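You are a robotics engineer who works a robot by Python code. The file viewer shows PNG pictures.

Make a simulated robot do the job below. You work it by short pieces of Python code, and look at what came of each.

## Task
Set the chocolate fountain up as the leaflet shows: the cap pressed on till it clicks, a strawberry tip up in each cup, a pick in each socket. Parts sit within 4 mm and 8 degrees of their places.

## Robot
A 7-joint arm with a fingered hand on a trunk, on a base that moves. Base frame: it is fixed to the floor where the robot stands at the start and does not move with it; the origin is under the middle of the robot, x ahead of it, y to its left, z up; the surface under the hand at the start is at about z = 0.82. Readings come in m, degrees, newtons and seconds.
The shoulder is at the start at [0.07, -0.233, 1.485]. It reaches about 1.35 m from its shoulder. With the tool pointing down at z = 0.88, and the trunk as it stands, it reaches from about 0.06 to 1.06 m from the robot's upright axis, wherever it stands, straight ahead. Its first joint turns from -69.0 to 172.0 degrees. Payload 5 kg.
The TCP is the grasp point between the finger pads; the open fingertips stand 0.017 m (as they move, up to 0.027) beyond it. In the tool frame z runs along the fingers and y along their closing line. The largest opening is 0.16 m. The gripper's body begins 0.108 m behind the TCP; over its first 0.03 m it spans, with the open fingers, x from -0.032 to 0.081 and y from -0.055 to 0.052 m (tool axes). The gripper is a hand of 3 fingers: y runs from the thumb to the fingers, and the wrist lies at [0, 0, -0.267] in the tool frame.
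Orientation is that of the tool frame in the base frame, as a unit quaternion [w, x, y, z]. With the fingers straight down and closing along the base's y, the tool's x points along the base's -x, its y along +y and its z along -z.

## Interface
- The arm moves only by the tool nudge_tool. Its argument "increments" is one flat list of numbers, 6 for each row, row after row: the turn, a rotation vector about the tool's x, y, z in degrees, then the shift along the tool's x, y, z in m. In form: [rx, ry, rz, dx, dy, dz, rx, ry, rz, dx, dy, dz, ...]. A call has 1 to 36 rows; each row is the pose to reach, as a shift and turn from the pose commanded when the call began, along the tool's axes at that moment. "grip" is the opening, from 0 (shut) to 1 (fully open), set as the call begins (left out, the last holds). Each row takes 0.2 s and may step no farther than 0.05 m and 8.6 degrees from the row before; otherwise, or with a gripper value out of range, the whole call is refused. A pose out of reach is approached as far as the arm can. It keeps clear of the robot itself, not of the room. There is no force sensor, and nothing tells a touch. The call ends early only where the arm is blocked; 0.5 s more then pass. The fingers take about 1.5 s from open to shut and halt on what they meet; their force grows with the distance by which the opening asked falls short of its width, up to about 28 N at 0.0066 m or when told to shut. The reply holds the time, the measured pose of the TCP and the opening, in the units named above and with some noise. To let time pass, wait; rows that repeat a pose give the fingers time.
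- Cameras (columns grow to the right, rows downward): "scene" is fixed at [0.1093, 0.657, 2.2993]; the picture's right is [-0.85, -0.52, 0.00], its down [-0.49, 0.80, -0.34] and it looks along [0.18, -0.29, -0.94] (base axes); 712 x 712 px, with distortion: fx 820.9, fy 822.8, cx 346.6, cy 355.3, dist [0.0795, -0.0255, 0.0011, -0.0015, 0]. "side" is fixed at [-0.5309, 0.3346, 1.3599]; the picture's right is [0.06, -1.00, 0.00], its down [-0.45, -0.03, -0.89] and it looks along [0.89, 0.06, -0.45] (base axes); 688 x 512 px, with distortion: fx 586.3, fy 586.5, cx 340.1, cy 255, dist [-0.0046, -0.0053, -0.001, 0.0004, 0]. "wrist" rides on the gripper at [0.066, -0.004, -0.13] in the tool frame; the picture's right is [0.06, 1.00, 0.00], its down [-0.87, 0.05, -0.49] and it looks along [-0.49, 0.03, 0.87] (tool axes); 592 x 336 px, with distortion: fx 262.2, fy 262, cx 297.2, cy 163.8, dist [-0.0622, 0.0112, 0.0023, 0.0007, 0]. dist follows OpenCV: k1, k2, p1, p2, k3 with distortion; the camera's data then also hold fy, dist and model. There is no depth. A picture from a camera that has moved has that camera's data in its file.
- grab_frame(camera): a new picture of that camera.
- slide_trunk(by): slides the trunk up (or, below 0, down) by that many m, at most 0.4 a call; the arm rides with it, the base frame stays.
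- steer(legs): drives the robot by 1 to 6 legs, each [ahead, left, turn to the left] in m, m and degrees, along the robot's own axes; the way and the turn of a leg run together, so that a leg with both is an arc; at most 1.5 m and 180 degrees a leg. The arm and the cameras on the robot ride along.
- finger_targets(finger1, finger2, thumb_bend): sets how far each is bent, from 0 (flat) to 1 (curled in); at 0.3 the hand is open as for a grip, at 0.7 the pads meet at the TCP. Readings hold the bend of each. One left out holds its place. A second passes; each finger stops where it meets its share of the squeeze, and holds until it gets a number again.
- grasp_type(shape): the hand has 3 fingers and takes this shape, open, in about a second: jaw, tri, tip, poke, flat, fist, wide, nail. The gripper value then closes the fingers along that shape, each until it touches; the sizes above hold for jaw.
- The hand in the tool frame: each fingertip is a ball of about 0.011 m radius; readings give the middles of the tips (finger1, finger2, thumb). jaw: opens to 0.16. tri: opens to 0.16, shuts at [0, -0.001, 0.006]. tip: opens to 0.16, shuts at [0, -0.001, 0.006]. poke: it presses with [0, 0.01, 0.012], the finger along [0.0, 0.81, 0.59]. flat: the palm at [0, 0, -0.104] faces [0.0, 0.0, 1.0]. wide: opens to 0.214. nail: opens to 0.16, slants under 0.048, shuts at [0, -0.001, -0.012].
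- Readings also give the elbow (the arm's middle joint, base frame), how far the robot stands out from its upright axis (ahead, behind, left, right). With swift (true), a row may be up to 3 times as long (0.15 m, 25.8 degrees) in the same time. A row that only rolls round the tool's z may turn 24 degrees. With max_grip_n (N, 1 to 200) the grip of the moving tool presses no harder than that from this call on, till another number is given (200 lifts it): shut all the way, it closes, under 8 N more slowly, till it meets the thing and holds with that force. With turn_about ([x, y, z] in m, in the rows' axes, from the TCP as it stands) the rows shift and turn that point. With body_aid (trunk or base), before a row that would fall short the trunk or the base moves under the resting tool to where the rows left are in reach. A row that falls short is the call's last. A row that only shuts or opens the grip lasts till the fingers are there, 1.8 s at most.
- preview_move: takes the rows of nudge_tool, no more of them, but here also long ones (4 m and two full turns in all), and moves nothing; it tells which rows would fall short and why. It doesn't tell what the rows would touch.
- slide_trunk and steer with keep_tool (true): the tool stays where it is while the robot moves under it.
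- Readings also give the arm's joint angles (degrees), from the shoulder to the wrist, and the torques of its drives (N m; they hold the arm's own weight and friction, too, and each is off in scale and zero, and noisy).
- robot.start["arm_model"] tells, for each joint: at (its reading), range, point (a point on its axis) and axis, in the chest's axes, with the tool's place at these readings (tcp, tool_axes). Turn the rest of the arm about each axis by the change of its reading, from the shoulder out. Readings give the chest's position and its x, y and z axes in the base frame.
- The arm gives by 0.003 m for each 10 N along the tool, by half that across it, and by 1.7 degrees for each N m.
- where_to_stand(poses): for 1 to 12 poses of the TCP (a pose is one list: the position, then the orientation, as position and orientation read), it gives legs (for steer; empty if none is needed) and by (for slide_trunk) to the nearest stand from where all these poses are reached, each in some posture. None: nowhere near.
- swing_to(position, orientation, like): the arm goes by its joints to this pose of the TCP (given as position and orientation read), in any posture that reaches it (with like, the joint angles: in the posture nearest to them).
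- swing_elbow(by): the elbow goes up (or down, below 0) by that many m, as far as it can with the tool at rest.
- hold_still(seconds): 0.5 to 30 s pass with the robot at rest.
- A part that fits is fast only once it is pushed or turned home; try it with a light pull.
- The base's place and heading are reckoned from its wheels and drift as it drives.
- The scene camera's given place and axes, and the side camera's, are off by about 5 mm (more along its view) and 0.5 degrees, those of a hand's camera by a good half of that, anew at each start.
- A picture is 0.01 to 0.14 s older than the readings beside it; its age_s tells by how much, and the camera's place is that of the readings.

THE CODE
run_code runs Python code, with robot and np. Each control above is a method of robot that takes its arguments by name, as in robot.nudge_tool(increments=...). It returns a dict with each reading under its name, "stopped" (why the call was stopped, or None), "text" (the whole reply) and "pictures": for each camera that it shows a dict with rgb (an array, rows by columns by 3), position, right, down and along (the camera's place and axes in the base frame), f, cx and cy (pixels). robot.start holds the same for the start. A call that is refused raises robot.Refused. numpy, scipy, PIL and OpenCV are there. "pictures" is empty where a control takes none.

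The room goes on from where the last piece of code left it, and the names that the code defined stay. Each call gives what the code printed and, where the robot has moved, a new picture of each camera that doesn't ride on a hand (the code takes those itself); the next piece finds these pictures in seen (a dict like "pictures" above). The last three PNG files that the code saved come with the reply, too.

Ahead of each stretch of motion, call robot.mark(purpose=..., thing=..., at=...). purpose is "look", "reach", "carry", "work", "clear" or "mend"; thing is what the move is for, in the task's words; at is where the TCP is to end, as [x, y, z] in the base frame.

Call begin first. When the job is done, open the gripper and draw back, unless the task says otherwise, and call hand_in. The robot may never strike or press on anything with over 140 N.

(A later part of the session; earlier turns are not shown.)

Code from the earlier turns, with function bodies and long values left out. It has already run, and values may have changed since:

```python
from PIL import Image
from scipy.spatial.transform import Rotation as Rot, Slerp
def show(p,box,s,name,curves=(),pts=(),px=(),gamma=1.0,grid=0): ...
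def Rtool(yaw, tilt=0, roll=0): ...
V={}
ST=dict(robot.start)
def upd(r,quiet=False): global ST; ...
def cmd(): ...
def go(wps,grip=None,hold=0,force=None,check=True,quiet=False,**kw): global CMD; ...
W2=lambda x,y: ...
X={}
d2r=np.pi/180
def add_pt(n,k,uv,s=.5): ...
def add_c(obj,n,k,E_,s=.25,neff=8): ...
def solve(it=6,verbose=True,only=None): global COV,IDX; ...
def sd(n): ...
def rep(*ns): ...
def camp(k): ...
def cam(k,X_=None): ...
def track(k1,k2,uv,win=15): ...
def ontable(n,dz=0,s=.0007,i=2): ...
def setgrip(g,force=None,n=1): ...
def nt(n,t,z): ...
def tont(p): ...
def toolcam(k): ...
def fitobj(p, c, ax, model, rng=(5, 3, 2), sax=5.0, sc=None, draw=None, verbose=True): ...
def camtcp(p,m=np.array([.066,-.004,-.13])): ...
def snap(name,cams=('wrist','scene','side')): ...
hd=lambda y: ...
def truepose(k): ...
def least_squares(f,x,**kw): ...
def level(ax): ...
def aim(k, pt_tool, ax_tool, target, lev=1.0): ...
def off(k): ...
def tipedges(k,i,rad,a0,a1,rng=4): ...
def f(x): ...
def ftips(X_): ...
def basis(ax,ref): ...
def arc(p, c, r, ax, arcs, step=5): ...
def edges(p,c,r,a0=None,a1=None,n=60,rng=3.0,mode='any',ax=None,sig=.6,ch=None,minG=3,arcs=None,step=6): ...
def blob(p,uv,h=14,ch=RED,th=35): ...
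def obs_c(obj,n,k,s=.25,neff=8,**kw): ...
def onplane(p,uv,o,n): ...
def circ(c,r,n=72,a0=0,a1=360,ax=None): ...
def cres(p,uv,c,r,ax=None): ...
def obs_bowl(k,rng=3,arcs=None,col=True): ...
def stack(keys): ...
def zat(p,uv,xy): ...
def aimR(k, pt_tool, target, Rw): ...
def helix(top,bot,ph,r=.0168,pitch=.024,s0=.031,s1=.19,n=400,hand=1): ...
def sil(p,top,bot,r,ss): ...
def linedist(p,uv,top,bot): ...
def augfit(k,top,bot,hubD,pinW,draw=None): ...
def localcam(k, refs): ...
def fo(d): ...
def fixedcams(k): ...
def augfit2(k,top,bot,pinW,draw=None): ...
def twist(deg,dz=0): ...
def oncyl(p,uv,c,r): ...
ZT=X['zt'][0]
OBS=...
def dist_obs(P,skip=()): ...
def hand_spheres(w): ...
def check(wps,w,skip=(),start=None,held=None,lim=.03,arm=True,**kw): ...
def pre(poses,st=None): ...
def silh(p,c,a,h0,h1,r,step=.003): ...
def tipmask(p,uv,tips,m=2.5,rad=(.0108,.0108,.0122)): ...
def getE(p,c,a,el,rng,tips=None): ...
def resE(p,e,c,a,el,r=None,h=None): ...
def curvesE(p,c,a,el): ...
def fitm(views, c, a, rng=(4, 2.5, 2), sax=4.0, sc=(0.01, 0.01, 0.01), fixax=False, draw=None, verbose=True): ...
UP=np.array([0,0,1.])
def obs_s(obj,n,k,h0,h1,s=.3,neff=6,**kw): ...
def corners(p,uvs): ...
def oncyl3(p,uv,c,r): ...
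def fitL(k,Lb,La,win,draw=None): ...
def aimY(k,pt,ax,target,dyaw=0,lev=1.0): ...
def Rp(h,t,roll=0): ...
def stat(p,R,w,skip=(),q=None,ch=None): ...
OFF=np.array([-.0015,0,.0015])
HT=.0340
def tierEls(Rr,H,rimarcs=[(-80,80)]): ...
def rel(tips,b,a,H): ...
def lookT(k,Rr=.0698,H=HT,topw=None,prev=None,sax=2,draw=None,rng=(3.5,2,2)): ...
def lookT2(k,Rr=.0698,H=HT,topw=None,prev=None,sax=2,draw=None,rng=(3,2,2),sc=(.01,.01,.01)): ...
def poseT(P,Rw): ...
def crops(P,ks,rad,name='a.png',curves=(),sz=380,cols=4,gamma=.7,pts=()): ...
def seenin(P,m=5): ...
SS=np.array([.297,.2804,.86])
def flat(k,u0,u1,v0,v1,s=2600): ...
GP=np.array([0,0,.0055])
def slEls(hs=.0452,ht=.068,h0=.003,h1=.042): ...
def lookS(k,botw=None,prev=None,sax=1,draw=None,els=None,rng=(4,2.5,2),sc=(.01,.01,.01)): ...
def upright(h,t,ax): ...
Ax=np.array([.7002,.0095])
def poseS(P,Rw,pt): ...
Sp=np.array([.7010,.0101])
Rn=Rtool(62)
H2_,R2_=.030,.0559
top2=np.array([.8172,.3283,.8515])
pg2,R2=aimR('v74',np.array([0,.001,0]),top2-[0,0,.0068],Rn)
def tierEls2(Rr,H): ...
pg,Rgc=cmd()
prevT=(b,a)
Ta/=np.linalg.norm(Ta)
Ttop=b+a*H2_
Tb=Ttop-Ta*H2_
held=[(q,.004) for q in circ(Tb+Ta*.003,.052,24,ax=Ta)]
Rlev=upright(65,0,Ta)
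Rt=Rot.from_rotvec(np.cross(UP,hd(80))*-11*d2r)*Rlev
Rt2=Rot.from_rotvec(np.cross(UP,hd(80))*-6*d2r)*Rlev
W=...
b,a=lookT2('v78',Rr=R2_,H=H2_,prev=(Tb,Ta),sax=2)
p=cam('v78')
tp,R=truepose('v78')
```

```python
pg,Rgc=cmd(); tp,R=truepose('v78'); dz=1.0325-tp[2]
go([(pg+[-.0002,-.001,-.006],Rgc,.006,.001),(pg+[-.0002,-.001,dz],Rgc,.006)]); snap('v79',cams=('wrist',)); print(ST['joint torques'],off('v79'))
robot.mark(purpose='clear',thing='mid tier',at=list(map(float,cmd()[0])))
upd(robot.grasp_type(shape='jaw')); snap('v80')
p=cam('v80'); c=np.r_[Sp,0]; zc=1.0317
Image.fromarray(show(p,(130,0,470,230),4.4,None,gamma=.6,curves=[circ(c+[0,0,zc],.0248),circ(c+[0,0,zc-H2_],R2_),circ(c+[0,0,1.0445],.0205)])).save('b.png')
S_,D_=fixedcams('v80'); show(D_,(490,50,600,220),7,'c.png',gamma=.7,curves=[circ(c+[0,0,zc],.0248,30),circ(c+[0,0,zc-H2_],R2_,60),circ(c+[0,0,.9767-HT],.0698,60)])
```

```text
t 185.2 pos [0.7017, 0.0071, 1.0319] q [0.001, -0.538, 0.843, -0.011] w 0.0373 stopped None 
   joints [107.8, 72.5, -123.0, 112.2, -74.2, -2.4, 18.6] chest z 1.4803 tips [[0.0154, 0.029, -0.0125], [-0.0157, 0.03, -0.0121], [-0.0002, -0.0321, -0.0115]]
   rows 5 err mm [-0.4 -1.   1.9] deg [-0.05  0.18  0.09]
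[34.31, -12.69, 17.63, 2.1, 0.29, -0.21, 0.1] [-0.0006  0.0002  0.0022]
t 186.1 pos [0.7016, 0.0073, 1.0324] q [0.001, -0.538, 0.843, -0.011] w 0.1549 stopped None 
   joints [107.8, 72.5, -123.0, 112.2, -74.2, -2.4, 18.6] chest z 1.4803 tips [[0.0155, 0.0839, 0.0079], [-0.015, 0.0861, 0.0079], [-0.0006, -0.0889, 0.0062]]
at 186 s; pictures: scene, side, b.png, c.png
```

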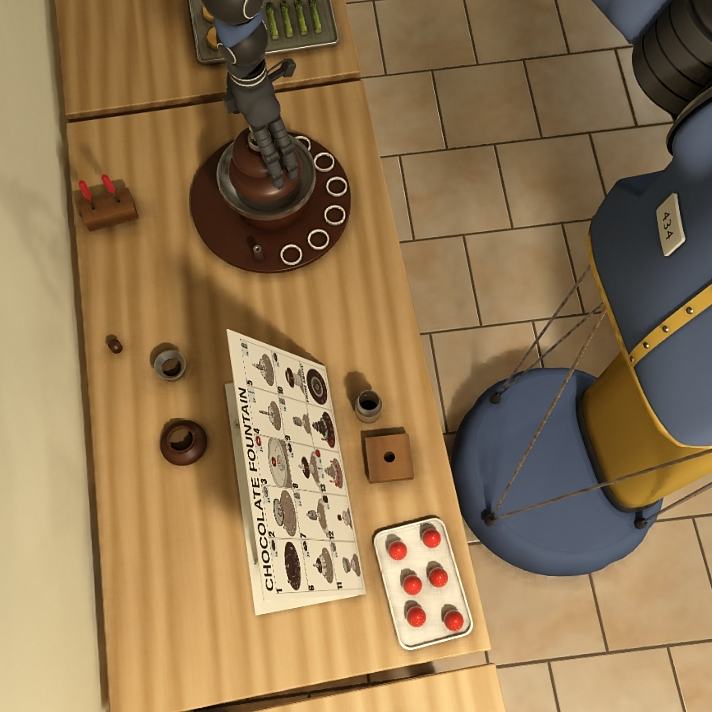

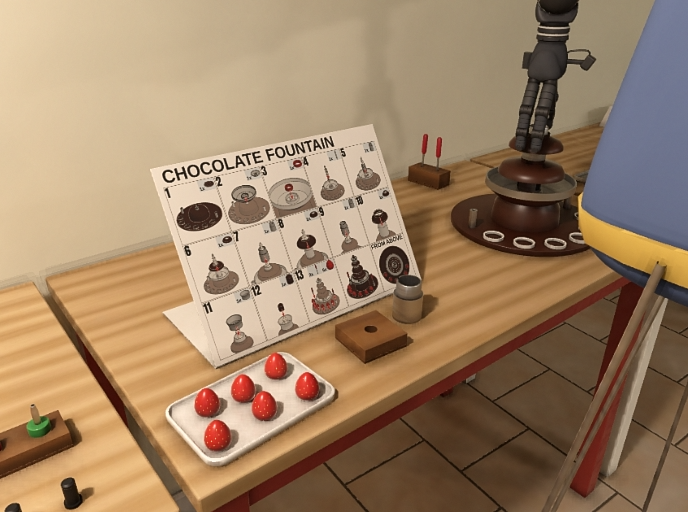

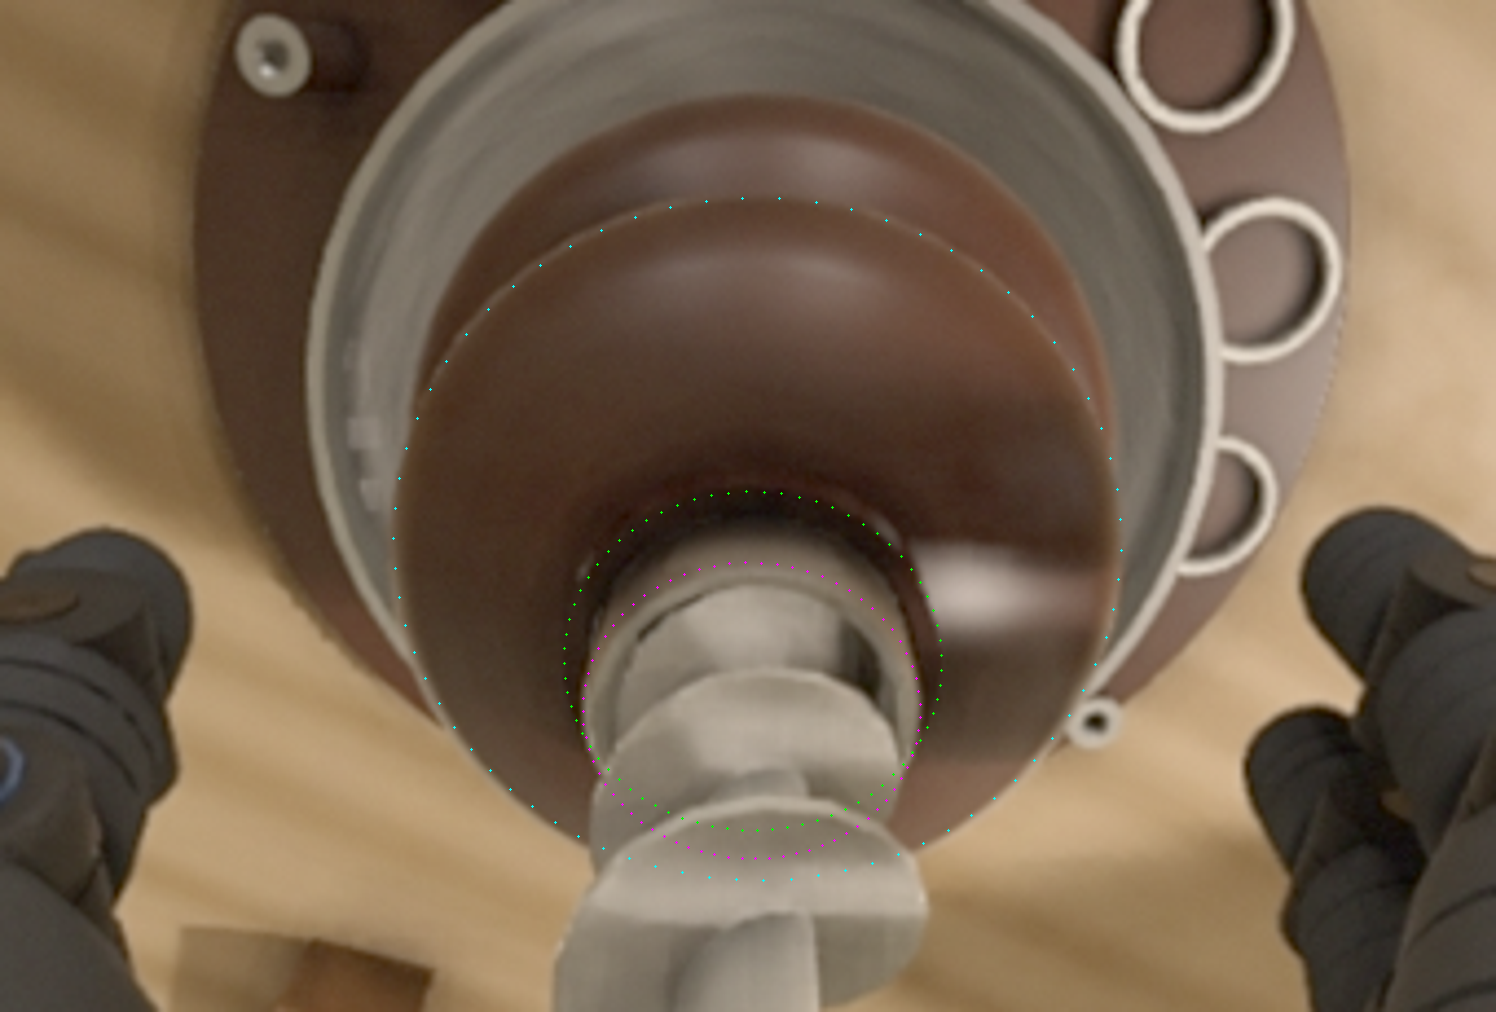

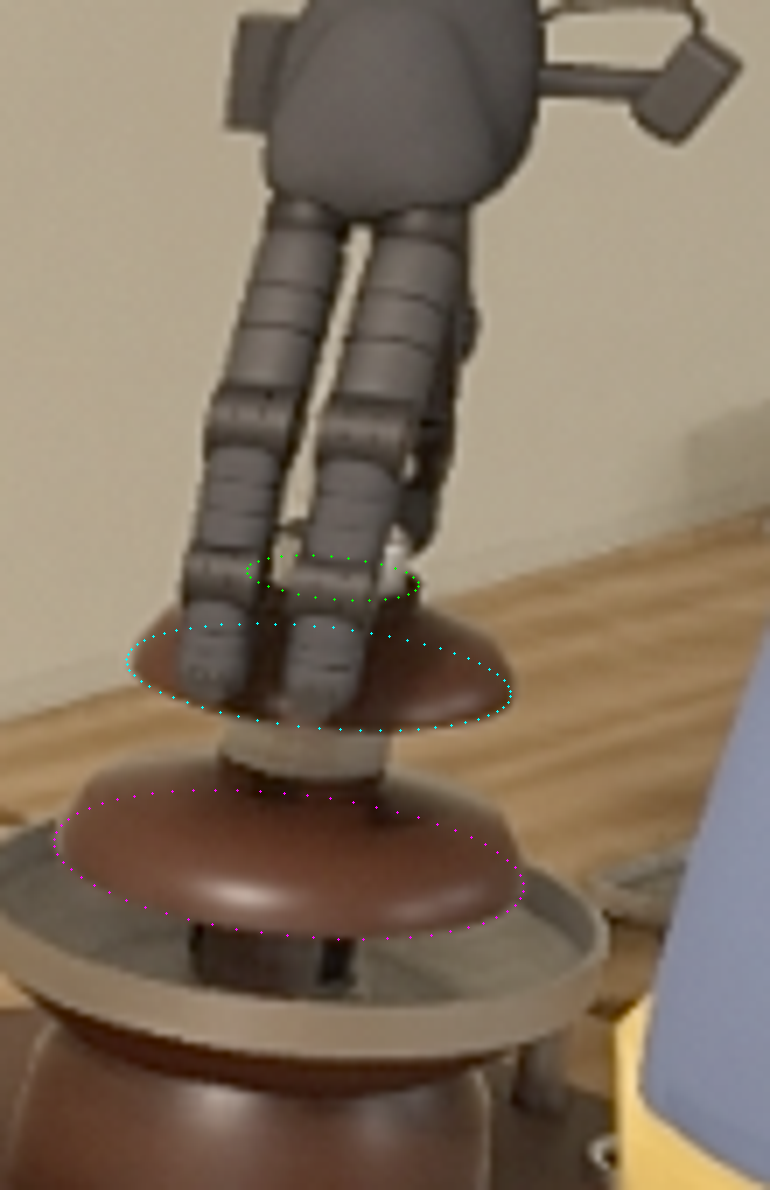

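```python
OBS['stack']+=[(Sp,.056,1.0017,1.012),(Sp,.048,1.0017,1.02),(Sp,.036,1.0017,1.023),(Sp,.0248,1.0,1.032)]
h0=X['hole'][:2]; d1=X['blk32'][:2]-h0; d2=np.array([-d1[1],d1[0]])
OBS['ablock']=[(h0+(d1*(i+j)+d2*(i-j))*.5*.88,.006,ZT,.846) for i in np.linspace(-1,1,9) for j in np.linspace(-1,1,9)]
OBS['ssleeve']=[(SS[:2],.0245,ZT,.867),(SS[:2],.0205,ZT,.89)]
p0,R0=cmd()
for h in (80,95,110):
    Rg=Rtool(h,48); pg=np.r_[SS[:2],.8212+.0275]-Rg.apply(GP)-OFF; zg=Rg.apply([0,0,1])
    W=[(p0-hd(65)*.075+[0,0,.04],Rtool(67,8),.03,.04),(np.array([.50,.03,1.03]),Rtool((65+h)/2+5,25),None,.1),(pg-zg*.04,Rg)]
    print(h); ps=check(W,.12); check(W,.07); check([(pg,Rg)],.07,start=W[-1])
```

```text
80
18 rows; near: [('auger', 0, 'palm', 0), ('ssleeve', 30, 'tip', 15), ('ablock', 25, 'tip', 17), ('stack', 9, 'tip', 0), ('table', 30, 'tip', 17)] joint margin 2 j4 row 10 [  43.   56. -108.  133.   28.  -49.  -44.]
18 rows; near: [('auger', 0, 'palm', 0), ('ssleeve', 11, 'tip', 15), ('stack', -4, 'tip', 0), ('table', 30, 'tip', 17)] joint margin 2 j4 row 10 [  43.   56. -108.  133.   28.  -49.  -44.]
4 rows; near: [('ssleeve', 10, 'tip', 2), ('ablock', 8, 'tip', 3), ('leaflet', 27, 'tip', 3), ('table', 3, 'tip', 3)] joint margin 12 j4 row 0 [  50.   51. -116.  128.   29.  -49.  -38.]
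95
18 rows; near: [('auger', 0, 'palm', 0), ('stack', 9, 'tip', 0), ('table', 30, 'tip', 17)] joint margin 4 j4 row 9 [  51.   61. -109.  131.    8.  -35.  -36.]
18 rows; near: [('auger', 0, 'palm', 0), ('ssleeve', 16, 'tip', 16), ('stack', -4, 'tip', 0), ('table', 30, 'tip', 17)] joint margin 4 j4 row 9 [  51.   61. -109.  131.    8.  -35.  -36.]
4 rows; near: [('ssleeve', 10, 'tip', 2), ('ablock', 14, 'tip', 3), ('leaflet', 20, 'tip', 3), ('table', 3, 'tip', 3)] joint margin 14 j4 row 0 [  57.   55. -118.  127.   12.  -35.  -34.]
110
18 rows; near: [('auger', 0, 'palm', 0), ('stack', 9, 'tip', 0), ('leaflet', 14, 'finger', 17), ('table', 30, 'tip', 17)] joint margin 7 j4 row 9 [  57.   62. -109.  127.   -5.  -19.  -37.]
18 rows; near: [('auger', 0, 'palm', 0), ('ssleeve', 18, 'tip', 17), ('stack', -4, 'tip', 0), ('table', 30, 'tip', 17)] joint margin 7 j4 row 9 [  57.   62. -109.  127.   -5.  -19.  -37.]
4 rows; near: [('ssleeve', 10, 'tip', 2), ('ablock', 23, 'tip', 3), ('leaflet', 11, 'finger', 3), ('table', 3, 'tip', 3)] joint margin 18 j4 row 0 [  63.   56. -118.  123.    1.  -20.  -35.]
at 186 s; pictures: none, as the robot has not moved
```

```python
Rg=Rtool(95,48); pg=np.r_[SS[:2],.8212+.0275]-Rg.apply(GP)-OFF; zg=Rg.apply([0,0,1])
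W=[(p0-hd(65)*.075+[0,0,.045],Rtool(69,6),.03,.04),(np.array([.50,.06,1.02]),Rtool(88,22),None,.1),(pg-zg*.04,Rg)]
ps=check(W,.10)
robot.mark(purpose='reach',thing='sleeve',at=list(map(float,pg)))
go(W,grip=.6,force=12); snap('v81')
b,a=lookS('v81',botw=np.r_[SS[:2],.8212],sax=.5,draw='a.png')
Image.fromarray(V['v81']['rgb']).resize((1480,840),Image.BICUBIC).save('c.png')
```

```text
18 rows; near: [('auger', 1, 'palm', 0), ('ssleeve', 26, 'tip', 15), ('stack', 3, 'tip', 0), ('table', 30, 'tip', 17)] joint margin 6 j4 row 10 [  50.   61. -108.  131.    8.  -35.  -36.]
t 190.8 pos [0.2998, 0.2463, 0.8763] q [-0.273, 0.676, -0.616, -0.299] w 0.0965 stopped None 
   joints [61.1, 58.4, -123.2, 131.0, 14.9, -35.0, -35.2] chest z 1.4823 tips [[0.0148, 0.059, 0.0074], [-0.0145, 0.0587, 0.0071], [0.0004, -0.0603, 0.0051]]
   rows 18 err mm [-1.6 -0.4 -1.3] deg [-0.24 -0.06  0.3 ]
bottom [ 0.0186 -0.0005  0.0638] axis [-0.7384  0.0019 -0.6743] n [[39, 16, 17, 20]] mad 0.13 sd [0.21 0.11 0.43 0.36 0.15]
   ('h', array([40.9, 62.8, 52.9]), 'r', array([71.1, 62.2, 67.5])) off [-1.6 -0.7 -0.7] 
   bottom world [0.2971 0.2806 0.8203] axis [-0.0013 -0.0027  1.    ]
at 191 s; pictures: scene, side, a.png, c.png
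```

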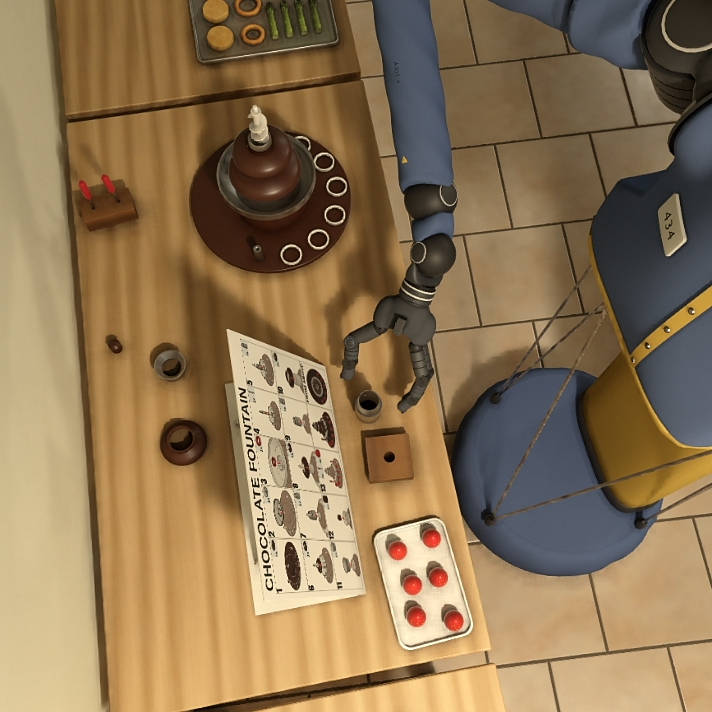

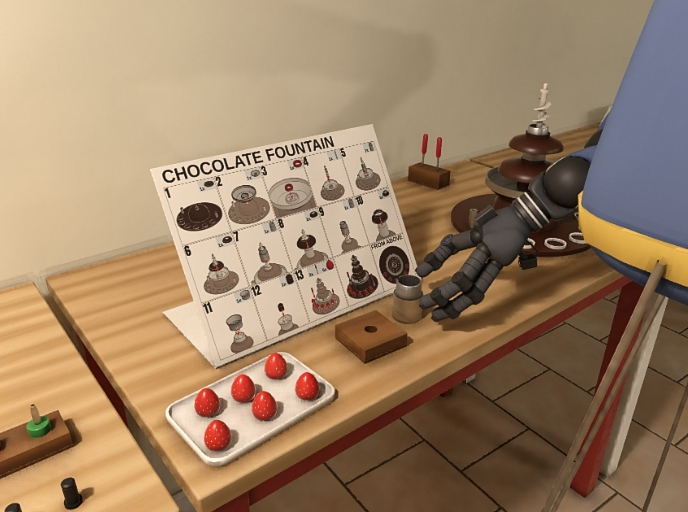

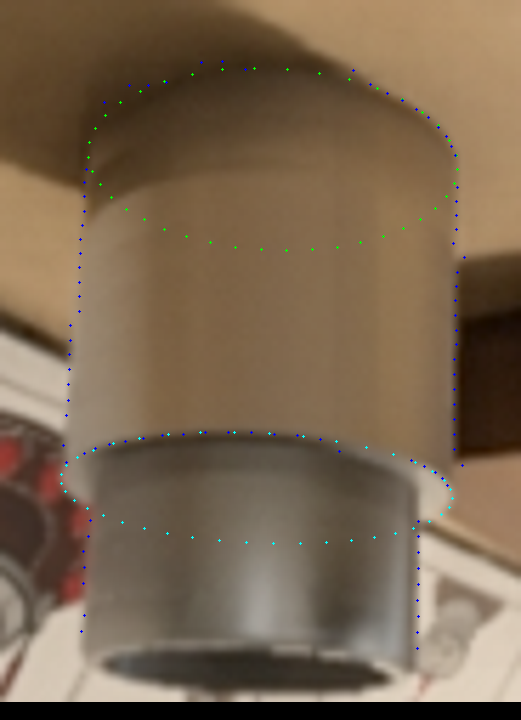

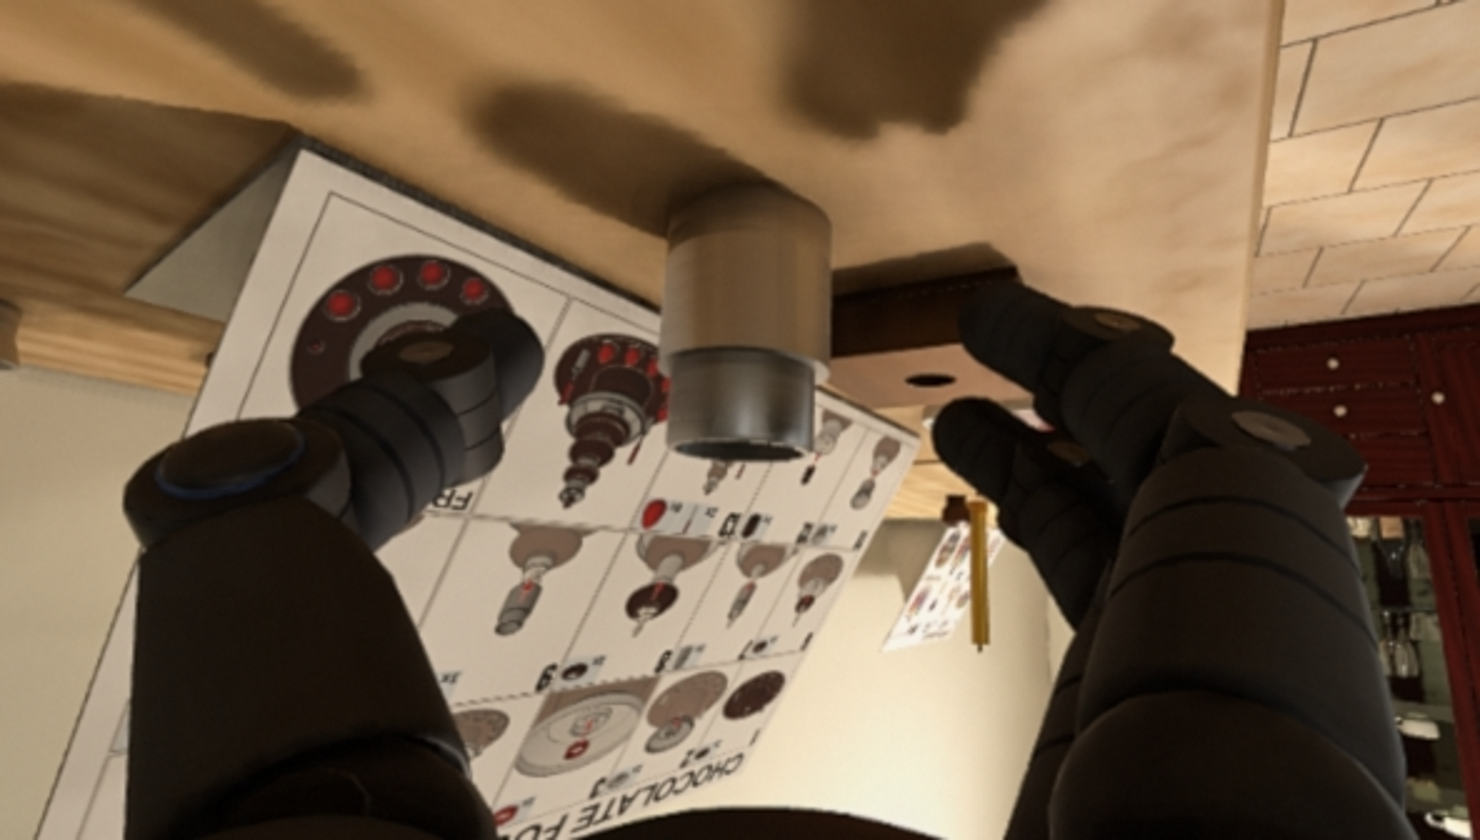

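```python
tp,R=truepose('v81'); Mb=tp+R.apply(b)
pg,Rgc=aimR('v81',GP,Mb+[0,0,.0275],Rg)
go([(pg,Rgc,.018)],grip=.40,force=12); snap('v82',cams=('wrist',))
b,a=lookS('v82',botw=Mb,sax=.5); d=b+a*.0275-GP; print(d)
if np.linalg.norm(d)<.004:
    setgrip(0.,force=12); snap('v83'); b,a=lookS('v83',prev=(b,a),sax=2,draw='a.png')
```

```text
t 192.1 pos [0.2994, 0.2754, 0.8515] q [-0.277, 0.673, -0.618, -0.299] w 0.0626 stopped None 
   joints [59.6, 54.4, -121.8, 127.1, 15.4, -35.4, -33.9] chest z 1.4823 tips [[0.0158, 0.041, 0.0059], [-0.0151, 0.0432, 0.0064], [-0.0002, -0.0431, 0.005]]
   rows 4 err mm [ 0.3 -1.9 -0.7] deg [-0.16 -0.18  0.08]
bottom [0.0212 0.0013 0.0246] axis [-0.7421 -0.0028 -0.6703] n [[39, 18, 19, 23]] mad 0.17 sd [0.16 0.09 0.26 0.32 0.13]
   ('h', array([16.4, 39. , 29.1]), 'r', array([41. , 43.3, 44.4])) off [-0.1 -1.4  0.5] 
   bottom world [0.2974 0.2799 0.8205] axis [ 0.0009 -0.0028  1.    ]
[0.0008 0.0013 0.0006]
t 193.4 pos [0.2995, 0.2755, 0.8513] q [-0.277, 0.673, -0.618, -0.298] w 0.0423 stopped None 
   joints [59.6, 54.4, -121.8, 127.1, 15.4, -35.4, -33.9] chest z 1.4823 tips [[0.0146, 0.0318, 0.0057], [-0.0152, 0.0322, 0.0057], [-0.0004, -0.0317, 0.0059]]
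bottom [0.0211 0.001  0.0246] axis [-0.7393 -0.003  -0.6734] n [[14, 16, 24, 16]] mad 0.16 sd [0.18 0.12 0.36 0.42 0.16]
   ('h', array([17.4, 39.5, 28.6]), 'r', array([32.3, 33. , 32.7])) off [-0.  -1.3  0.3] 
   bottom world [0.2978 0.2801 0.8204] axis [ 0.0006 -0.0059  1.    ]
at 193 s; pictures: scene, side, a.png
```

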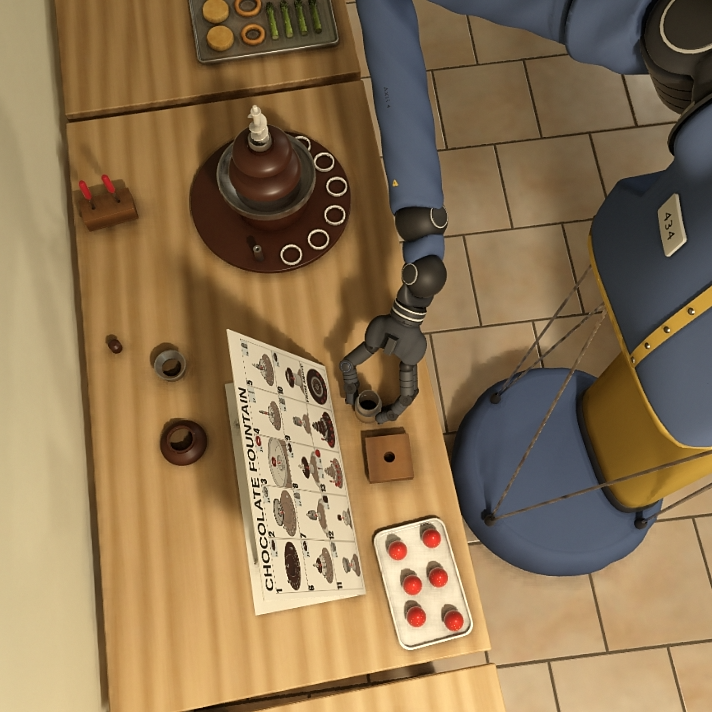

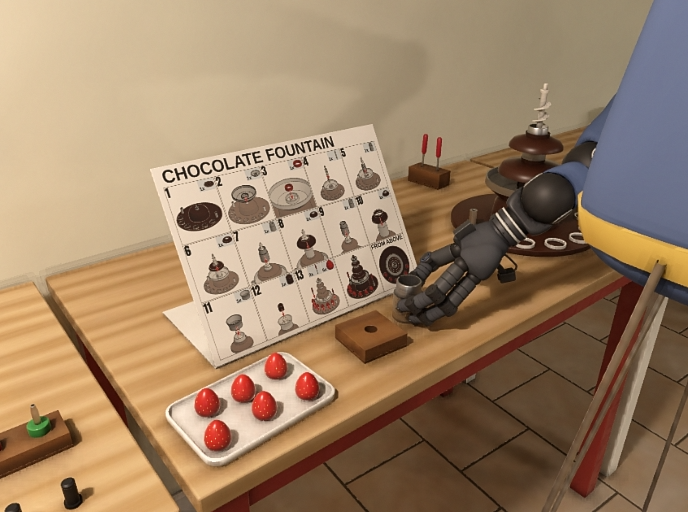

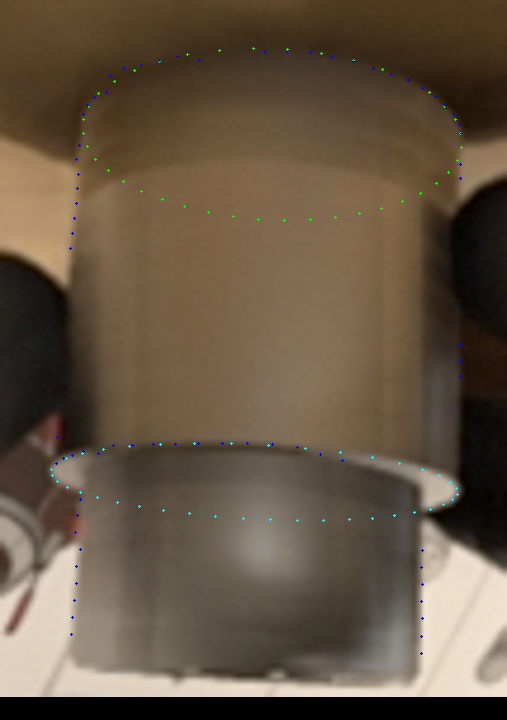

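```python
Sb,Sa=b,a; OBS.pop('ssleeve',None); p0,R0=cmd(); OF=np.array([-.001,.0005,.0015])
Rw=upright(80,48,Sa)
W=[(p0+[.004,-.02,.06],R0,.025,.04),poseS((.53,.12,1.13),upright(88,48,Sa),Sb)+(None,.1),poseS((Ax[0]-.002,Ax[1],1.158),Rw,Sb)+(None,.01),poseS((Ax[0],Ax[1],1.108),Rw,Sb)+(.015,)]
held=[(Sb+Sa*h_,.025) for h_ in (.025,.045)]
ps=check(W,.044,held=held); ps=check(W[:3],.044,held=held)
robot.mark(purpose='carry',thing='sleeve',at=[.70,.006,1.062])
go(W); snap('v84'); b,a=lookS('v84',prev=(Sb,Sa),sax=2,draw='a.png')
p=cam('v84'); show(p,(200,0,400,220),4.4,'b.png',gamma=.7,curves=[circ(np.r_[Ax,z_],.016,36) for z_ in (1.095,1.07)]+[circ(np.r_[Sp,1.0445],.0205)])
```

```text
22 rows; near: [('auger', -26, 'held', 21), ('ablock', 26, 'tip', 0), ('table', 4, 'held', 0)] joint margin 4 j4 row 9 [ 75. 103. -92. 122. -29.   8. -15.]
19 rows; near: [('auger', 23, 'held', 17), ('ablock', 26, 'tip', 0), ('table', 5, 'held', 0)] joint margin 4 j4 row 9 [ 78. 104. -87. 123. -35.   9. -13.]
t 198.9 pos [0.7007, 0.0049, 1.1414] q [0.31, -0.59, 0.7, 0.258] w 0.0423 stopped None 
   joints [92.7, 103.6, -104.1, 122.5, -35.0, 6.8, -16.5] chest z 1.4784 tips [[0.0146, 0.0318, 0.0057], [-0.0152, 0.0322, 0.0057], [-0.0004, -0.0317, 0.0059]]
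   rows 22 err mm [-0.7 -0.   2.7] deg [-0.13 -0.07  0.14]
bottom [0.0205 0.001  0.025 ] axis [-0.7272 -0.0031 -0.6864] n [[14, 16, 26, 17]] mad 0.07 sd [0.13 0.09 0.32 0.37 0.13]
   ('h', array([17.5, 39.1, 28.4]), 'r', array([32.4, 33. , 32.6])) off [-1.2 -0.5  2.8] 
   bottom world [0.7002 0.0091 1.1095] axis [-0.0038 -0.0155  0.9999]
at 199 s; pictures: scene, side, a.png, b.png
```

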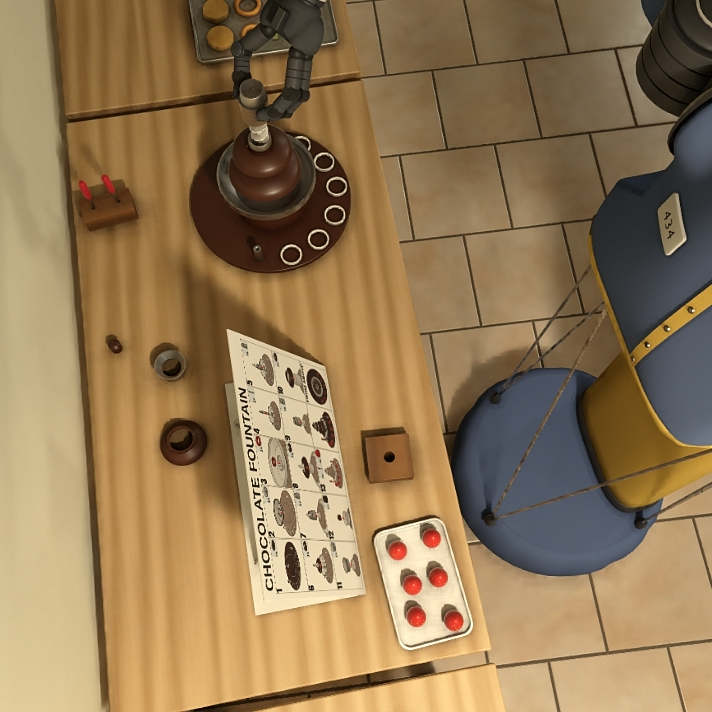

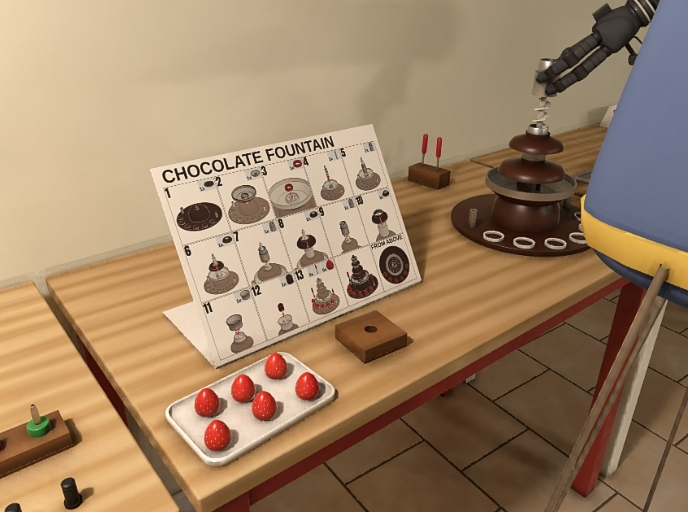

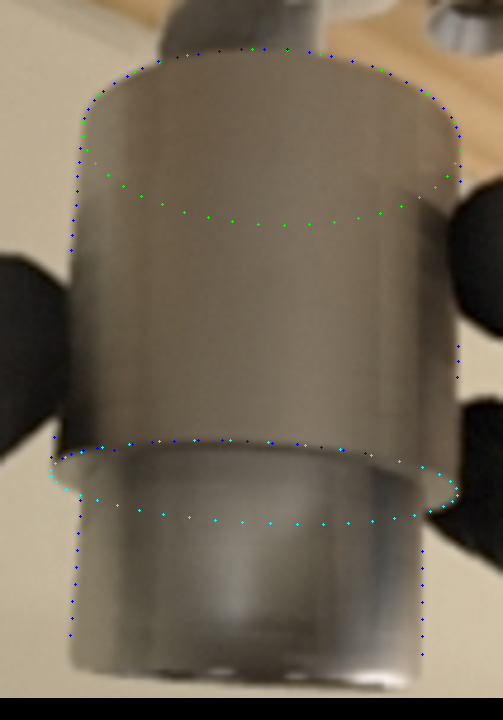

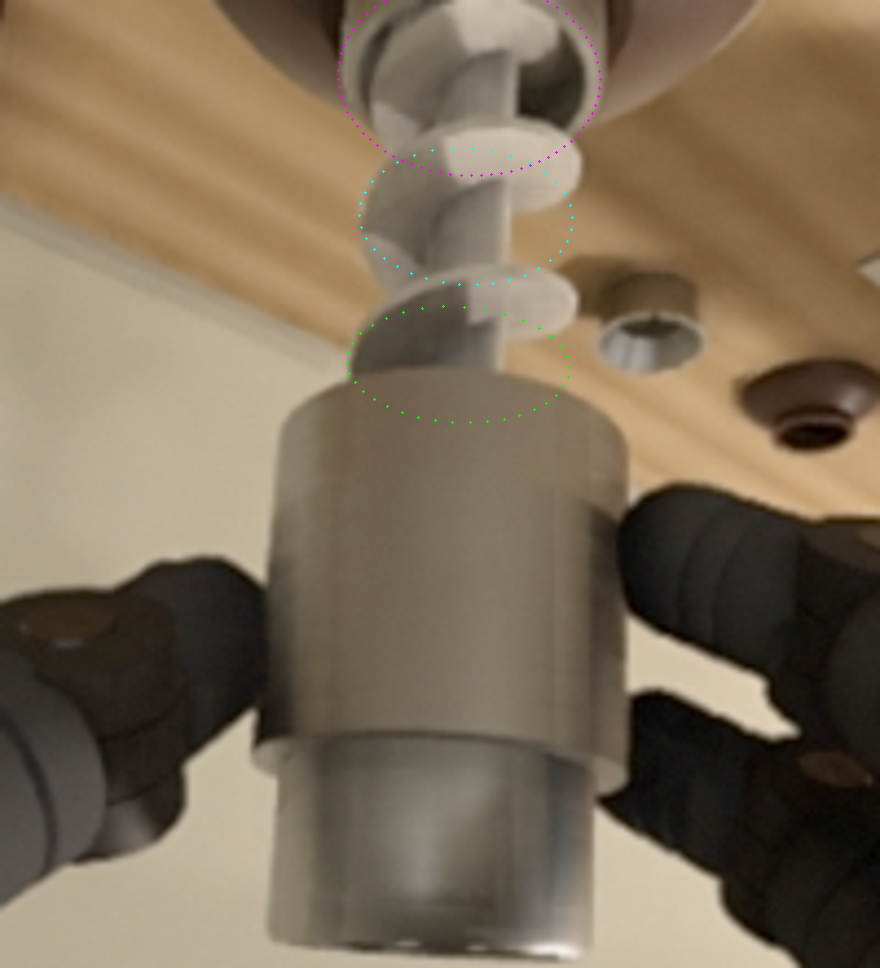

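```python
Sb,Sa=b,a
w1=aim('v84',Sb,Sa,np.r_[.7000,.0098,1.088]); w2=aim('v84',Sb,Sa,np.r_[.7008,.0102,1.050])
go([w1+(.012,.002),w2+(.012,)]); snap('v85'); b,a=lookS('v85',prev=(Sb,Sa),sax=2); print(ST['joint torques'])
p=cam('v85'); show(p,(200,0,400,220),4.4,'b.png',gamma=.7,curves=[circ(np.r_[Sp,1.0445],.0205,48),circ(np.r_[Sp,1.0317],.0248,48),circ(np.r_[Sp,1.0317],.0205,48)])
```

```text
t 200.5 pos [0.7033, 0.0074, 1.0804] q [0.305, -0.591, 0.702, 0.255] w 0.0423 stopped None 
   joints [88.4, 101.1, -108.7, 120.1, -27.7, 5.2, -19.3] chest z 1.4784 tips [[0.0146, 0.0318, 0.0057], [-0.0152, 0.0322, 0.0057], [-0.0004, -0.0317, 0.0059]]
   rows 6 err mm [1.1 0.9 1.1] deg [ 0.08 -0.04  0.12]
bottom [0.0205 0.001  0.025 ] axis [-0.7278 -0.0039 -0.6858] n [[14, 16, 19, 17]] mad 0.08 sd [0.17 0.1  0.33 0.39 0.14]
   ('h', array([17.5, 39.2, 28.5]), 'r', array([32.4, 33. , 32.6])) off [0.  0.8 1.6] 
   bottom world [0.702  0.0117 1.0487] axis [ 0.0016 -0.0032  1.    ]
[12.95, 2.83, 19.24, 4.36, 2.97, 0.08, -0.1]
at 201 s; pictures: scene, side, b.png
```

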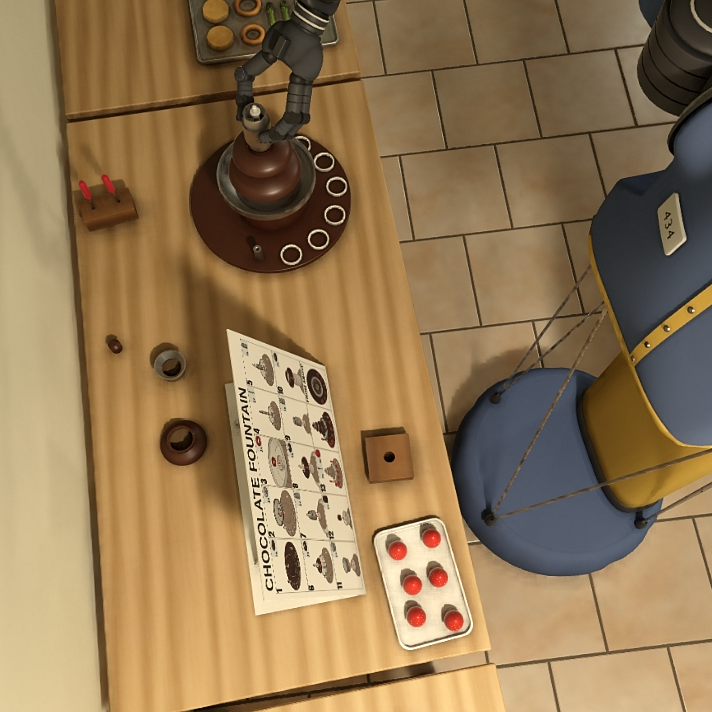

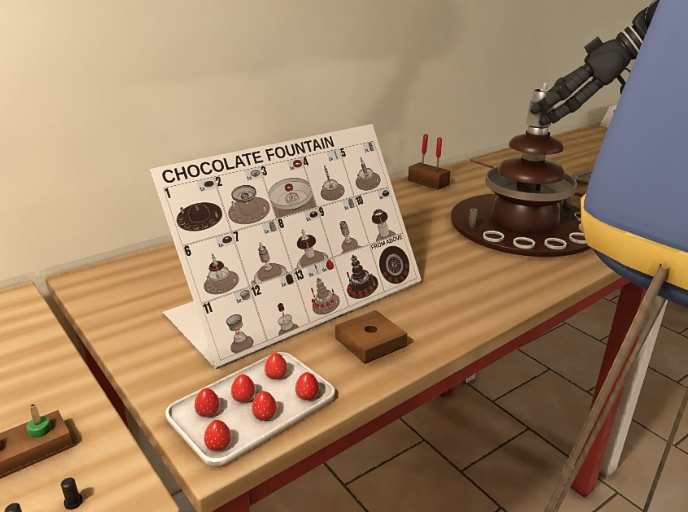

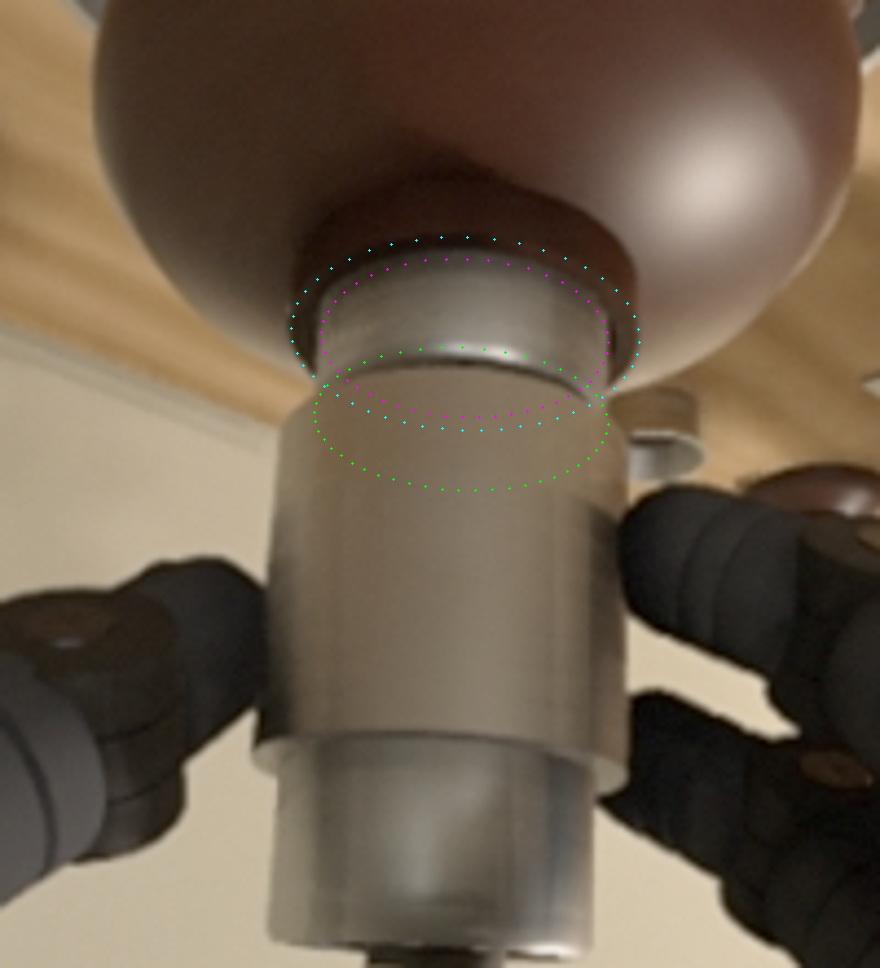

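```python
Sb,Sa=b,a; Sp=np.array([.7011,.0104])
w1=aim('v85',Sb,Sa,np.r_[Sp,1.046],lev=.5); w2=aim('v85',Sb,Sa,np.r_[Sp,1.0308],lev=.5)
go([w1+(.003,.0005),w2+(.006,)]); snap('v86'); b,a=lookS('v86',prev=(Sb,Sa),sax=2); print(ST['joint torques'])
p=cam('v86'); show(p,(200,0,400,240),4.4,'b.png',gamma=.7,curves=[circ(np.r_[Sp,1.0317],.0248,48),circ(np.r_[Sp,1.0237],.0248,48)])
ST3=np.array([.549,.513,.84]); print(seenin(ST3))
```

```text
t 201.6 pos [0.6996, 0.0045, 1.0634] q [0.305, -0.591, 0.702, 0.255] w 0.0423 stopped None 
   joints [92.1, 100.7, -114.7, 119.2, -26.0, 4.7, -20.9] chest z 1.4831 tips [[0.0147, 0.0312, 0.0061], [-0.0152, 0.0322, 0.0057], [-0.0004, -0.0317, 0.0059]]
   rows 4 err mm [-1.7 -0.8  2.1] deg [ 0.17 -0.    0.12]
bottom [0.0204 0.001  0.0252] axis [-0.7262 -0.0023 -0.6875] n [[13, 16, 26, 17]] mad 0.10 sd [0.13 0.11 0.35 0.39 0.15]
   ('h', array([17.2, 39.2, 28.5]), 'r', array([31.9, 33. , 32.6])) off [-0.8 -0.3  2.2] 
   bottom world [0.7003 0.0096 1.0314] axis [-0.001  -0.0054  1.    ]
[11.04, -0.88, 16.86, 4.94, 2.57, 0.06, 0.02]
['v1', 'v2', 'v3', 'v6', 'v11', 'v12', 'v13', 'v14', 'v15', 'v16', 'v28', 'v29', 'v30', 'v31', 'v32', 'v33', 'v34', 'v35', 'v36', 'v37', 'v38', 'v39', 'v40_12', 'v40_23', 'v40_33', 'v40_42', 'v40_51', 'v40_60', 'v40_69', 'v41', 'v42', 'v43', 'v44', 'v45', 'v46', 'v47', 'v51', 'v52', 'v53', 'v54', 'v55', 'v56', 'v57', 'v57b', 'v63', 'v64', 'v65', 'v69', 'v70', 'v71', 'v72', 'v73', 'v78', 'v79', 'v80', 'v81', 'v82', 'v83', 'v84', 'v85', 'v86']
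at 202 s; pictures: scene, side, b.png
```

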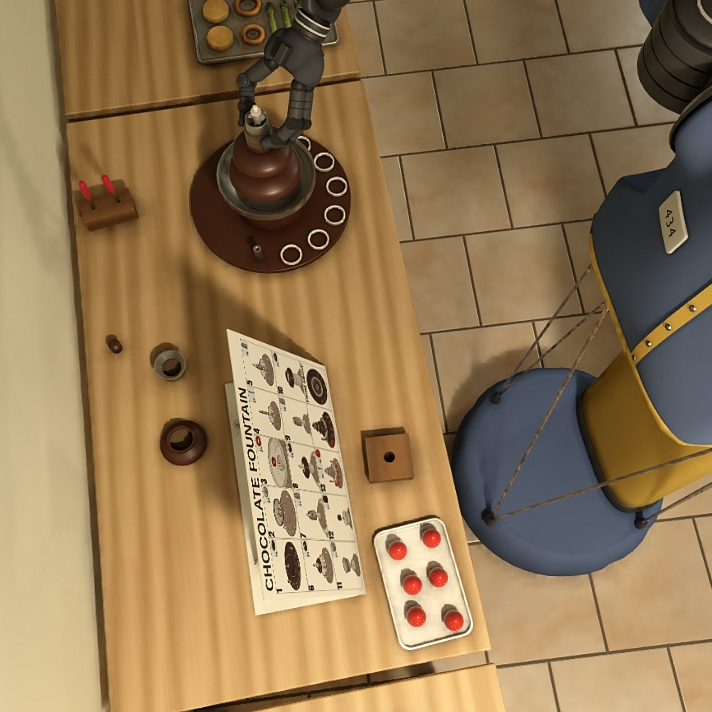

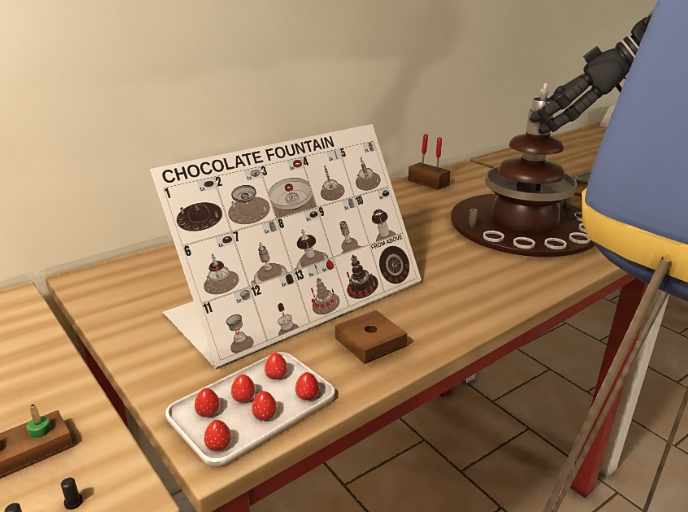

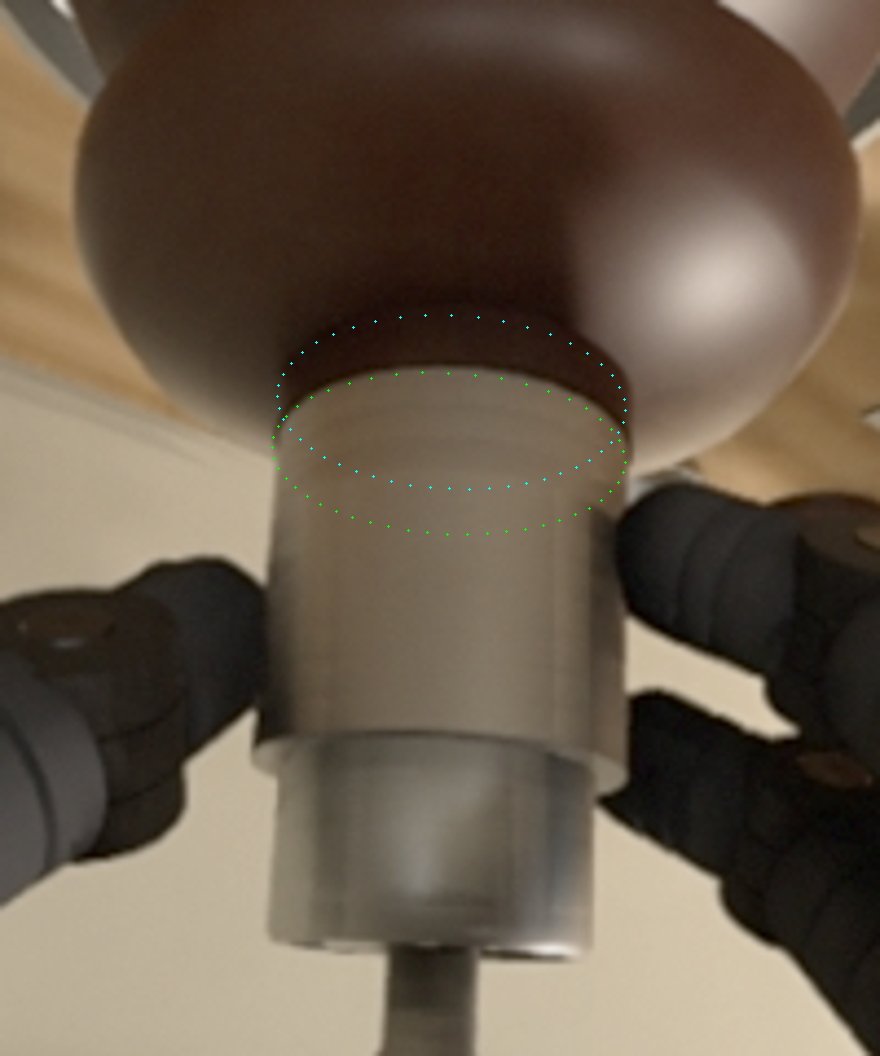

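```python
robot.mark(purpose='clear',thing='sleeve',at=list(map(float,cmd()[0])))
upd(robot.grasp_type(shape='nail')); snap('v87'); b,a=lookS('v87',prev=(b,a),sax=2)
px=crops(ST3,['v1','v2','v3','v84','v87','v51','v56','v87S'],.065)
```

```text
t 202.5 pos [0.6992, 0.0043, 1.0634] q [0.306, -0.591, 0.701, 0.255] w 0.1589 stopped None 
   joints [92.1, 100.7, -114.6, 119.2, -26.1, 4.7, -20.9] chest z 1.4831 tips [[0.0154, 0.0861, 0.0088], [-0.0148, 0.086, 0.0087], [-0.0007, -0.0902, 0.0052]]
bottom [0.0199 0.0015 0.0263] axis [-0.7302 -0.002  -0.6833] n [[40, 18, 26, 20]] mad 0.09 sd [0.13 0.08 0.24 0.33 0.13]
   ('h', array([15. , 37.1, 29.6]), 'r', array([85.2, 85.3, 91.6])) off [-1.2 -0.5  2.2] 
   bottom world [0.6996 0.0106 1.0311] axis [-0.0015 -0.0002  1.    ]
at 203 s; pictures: scene, side, a.png
```

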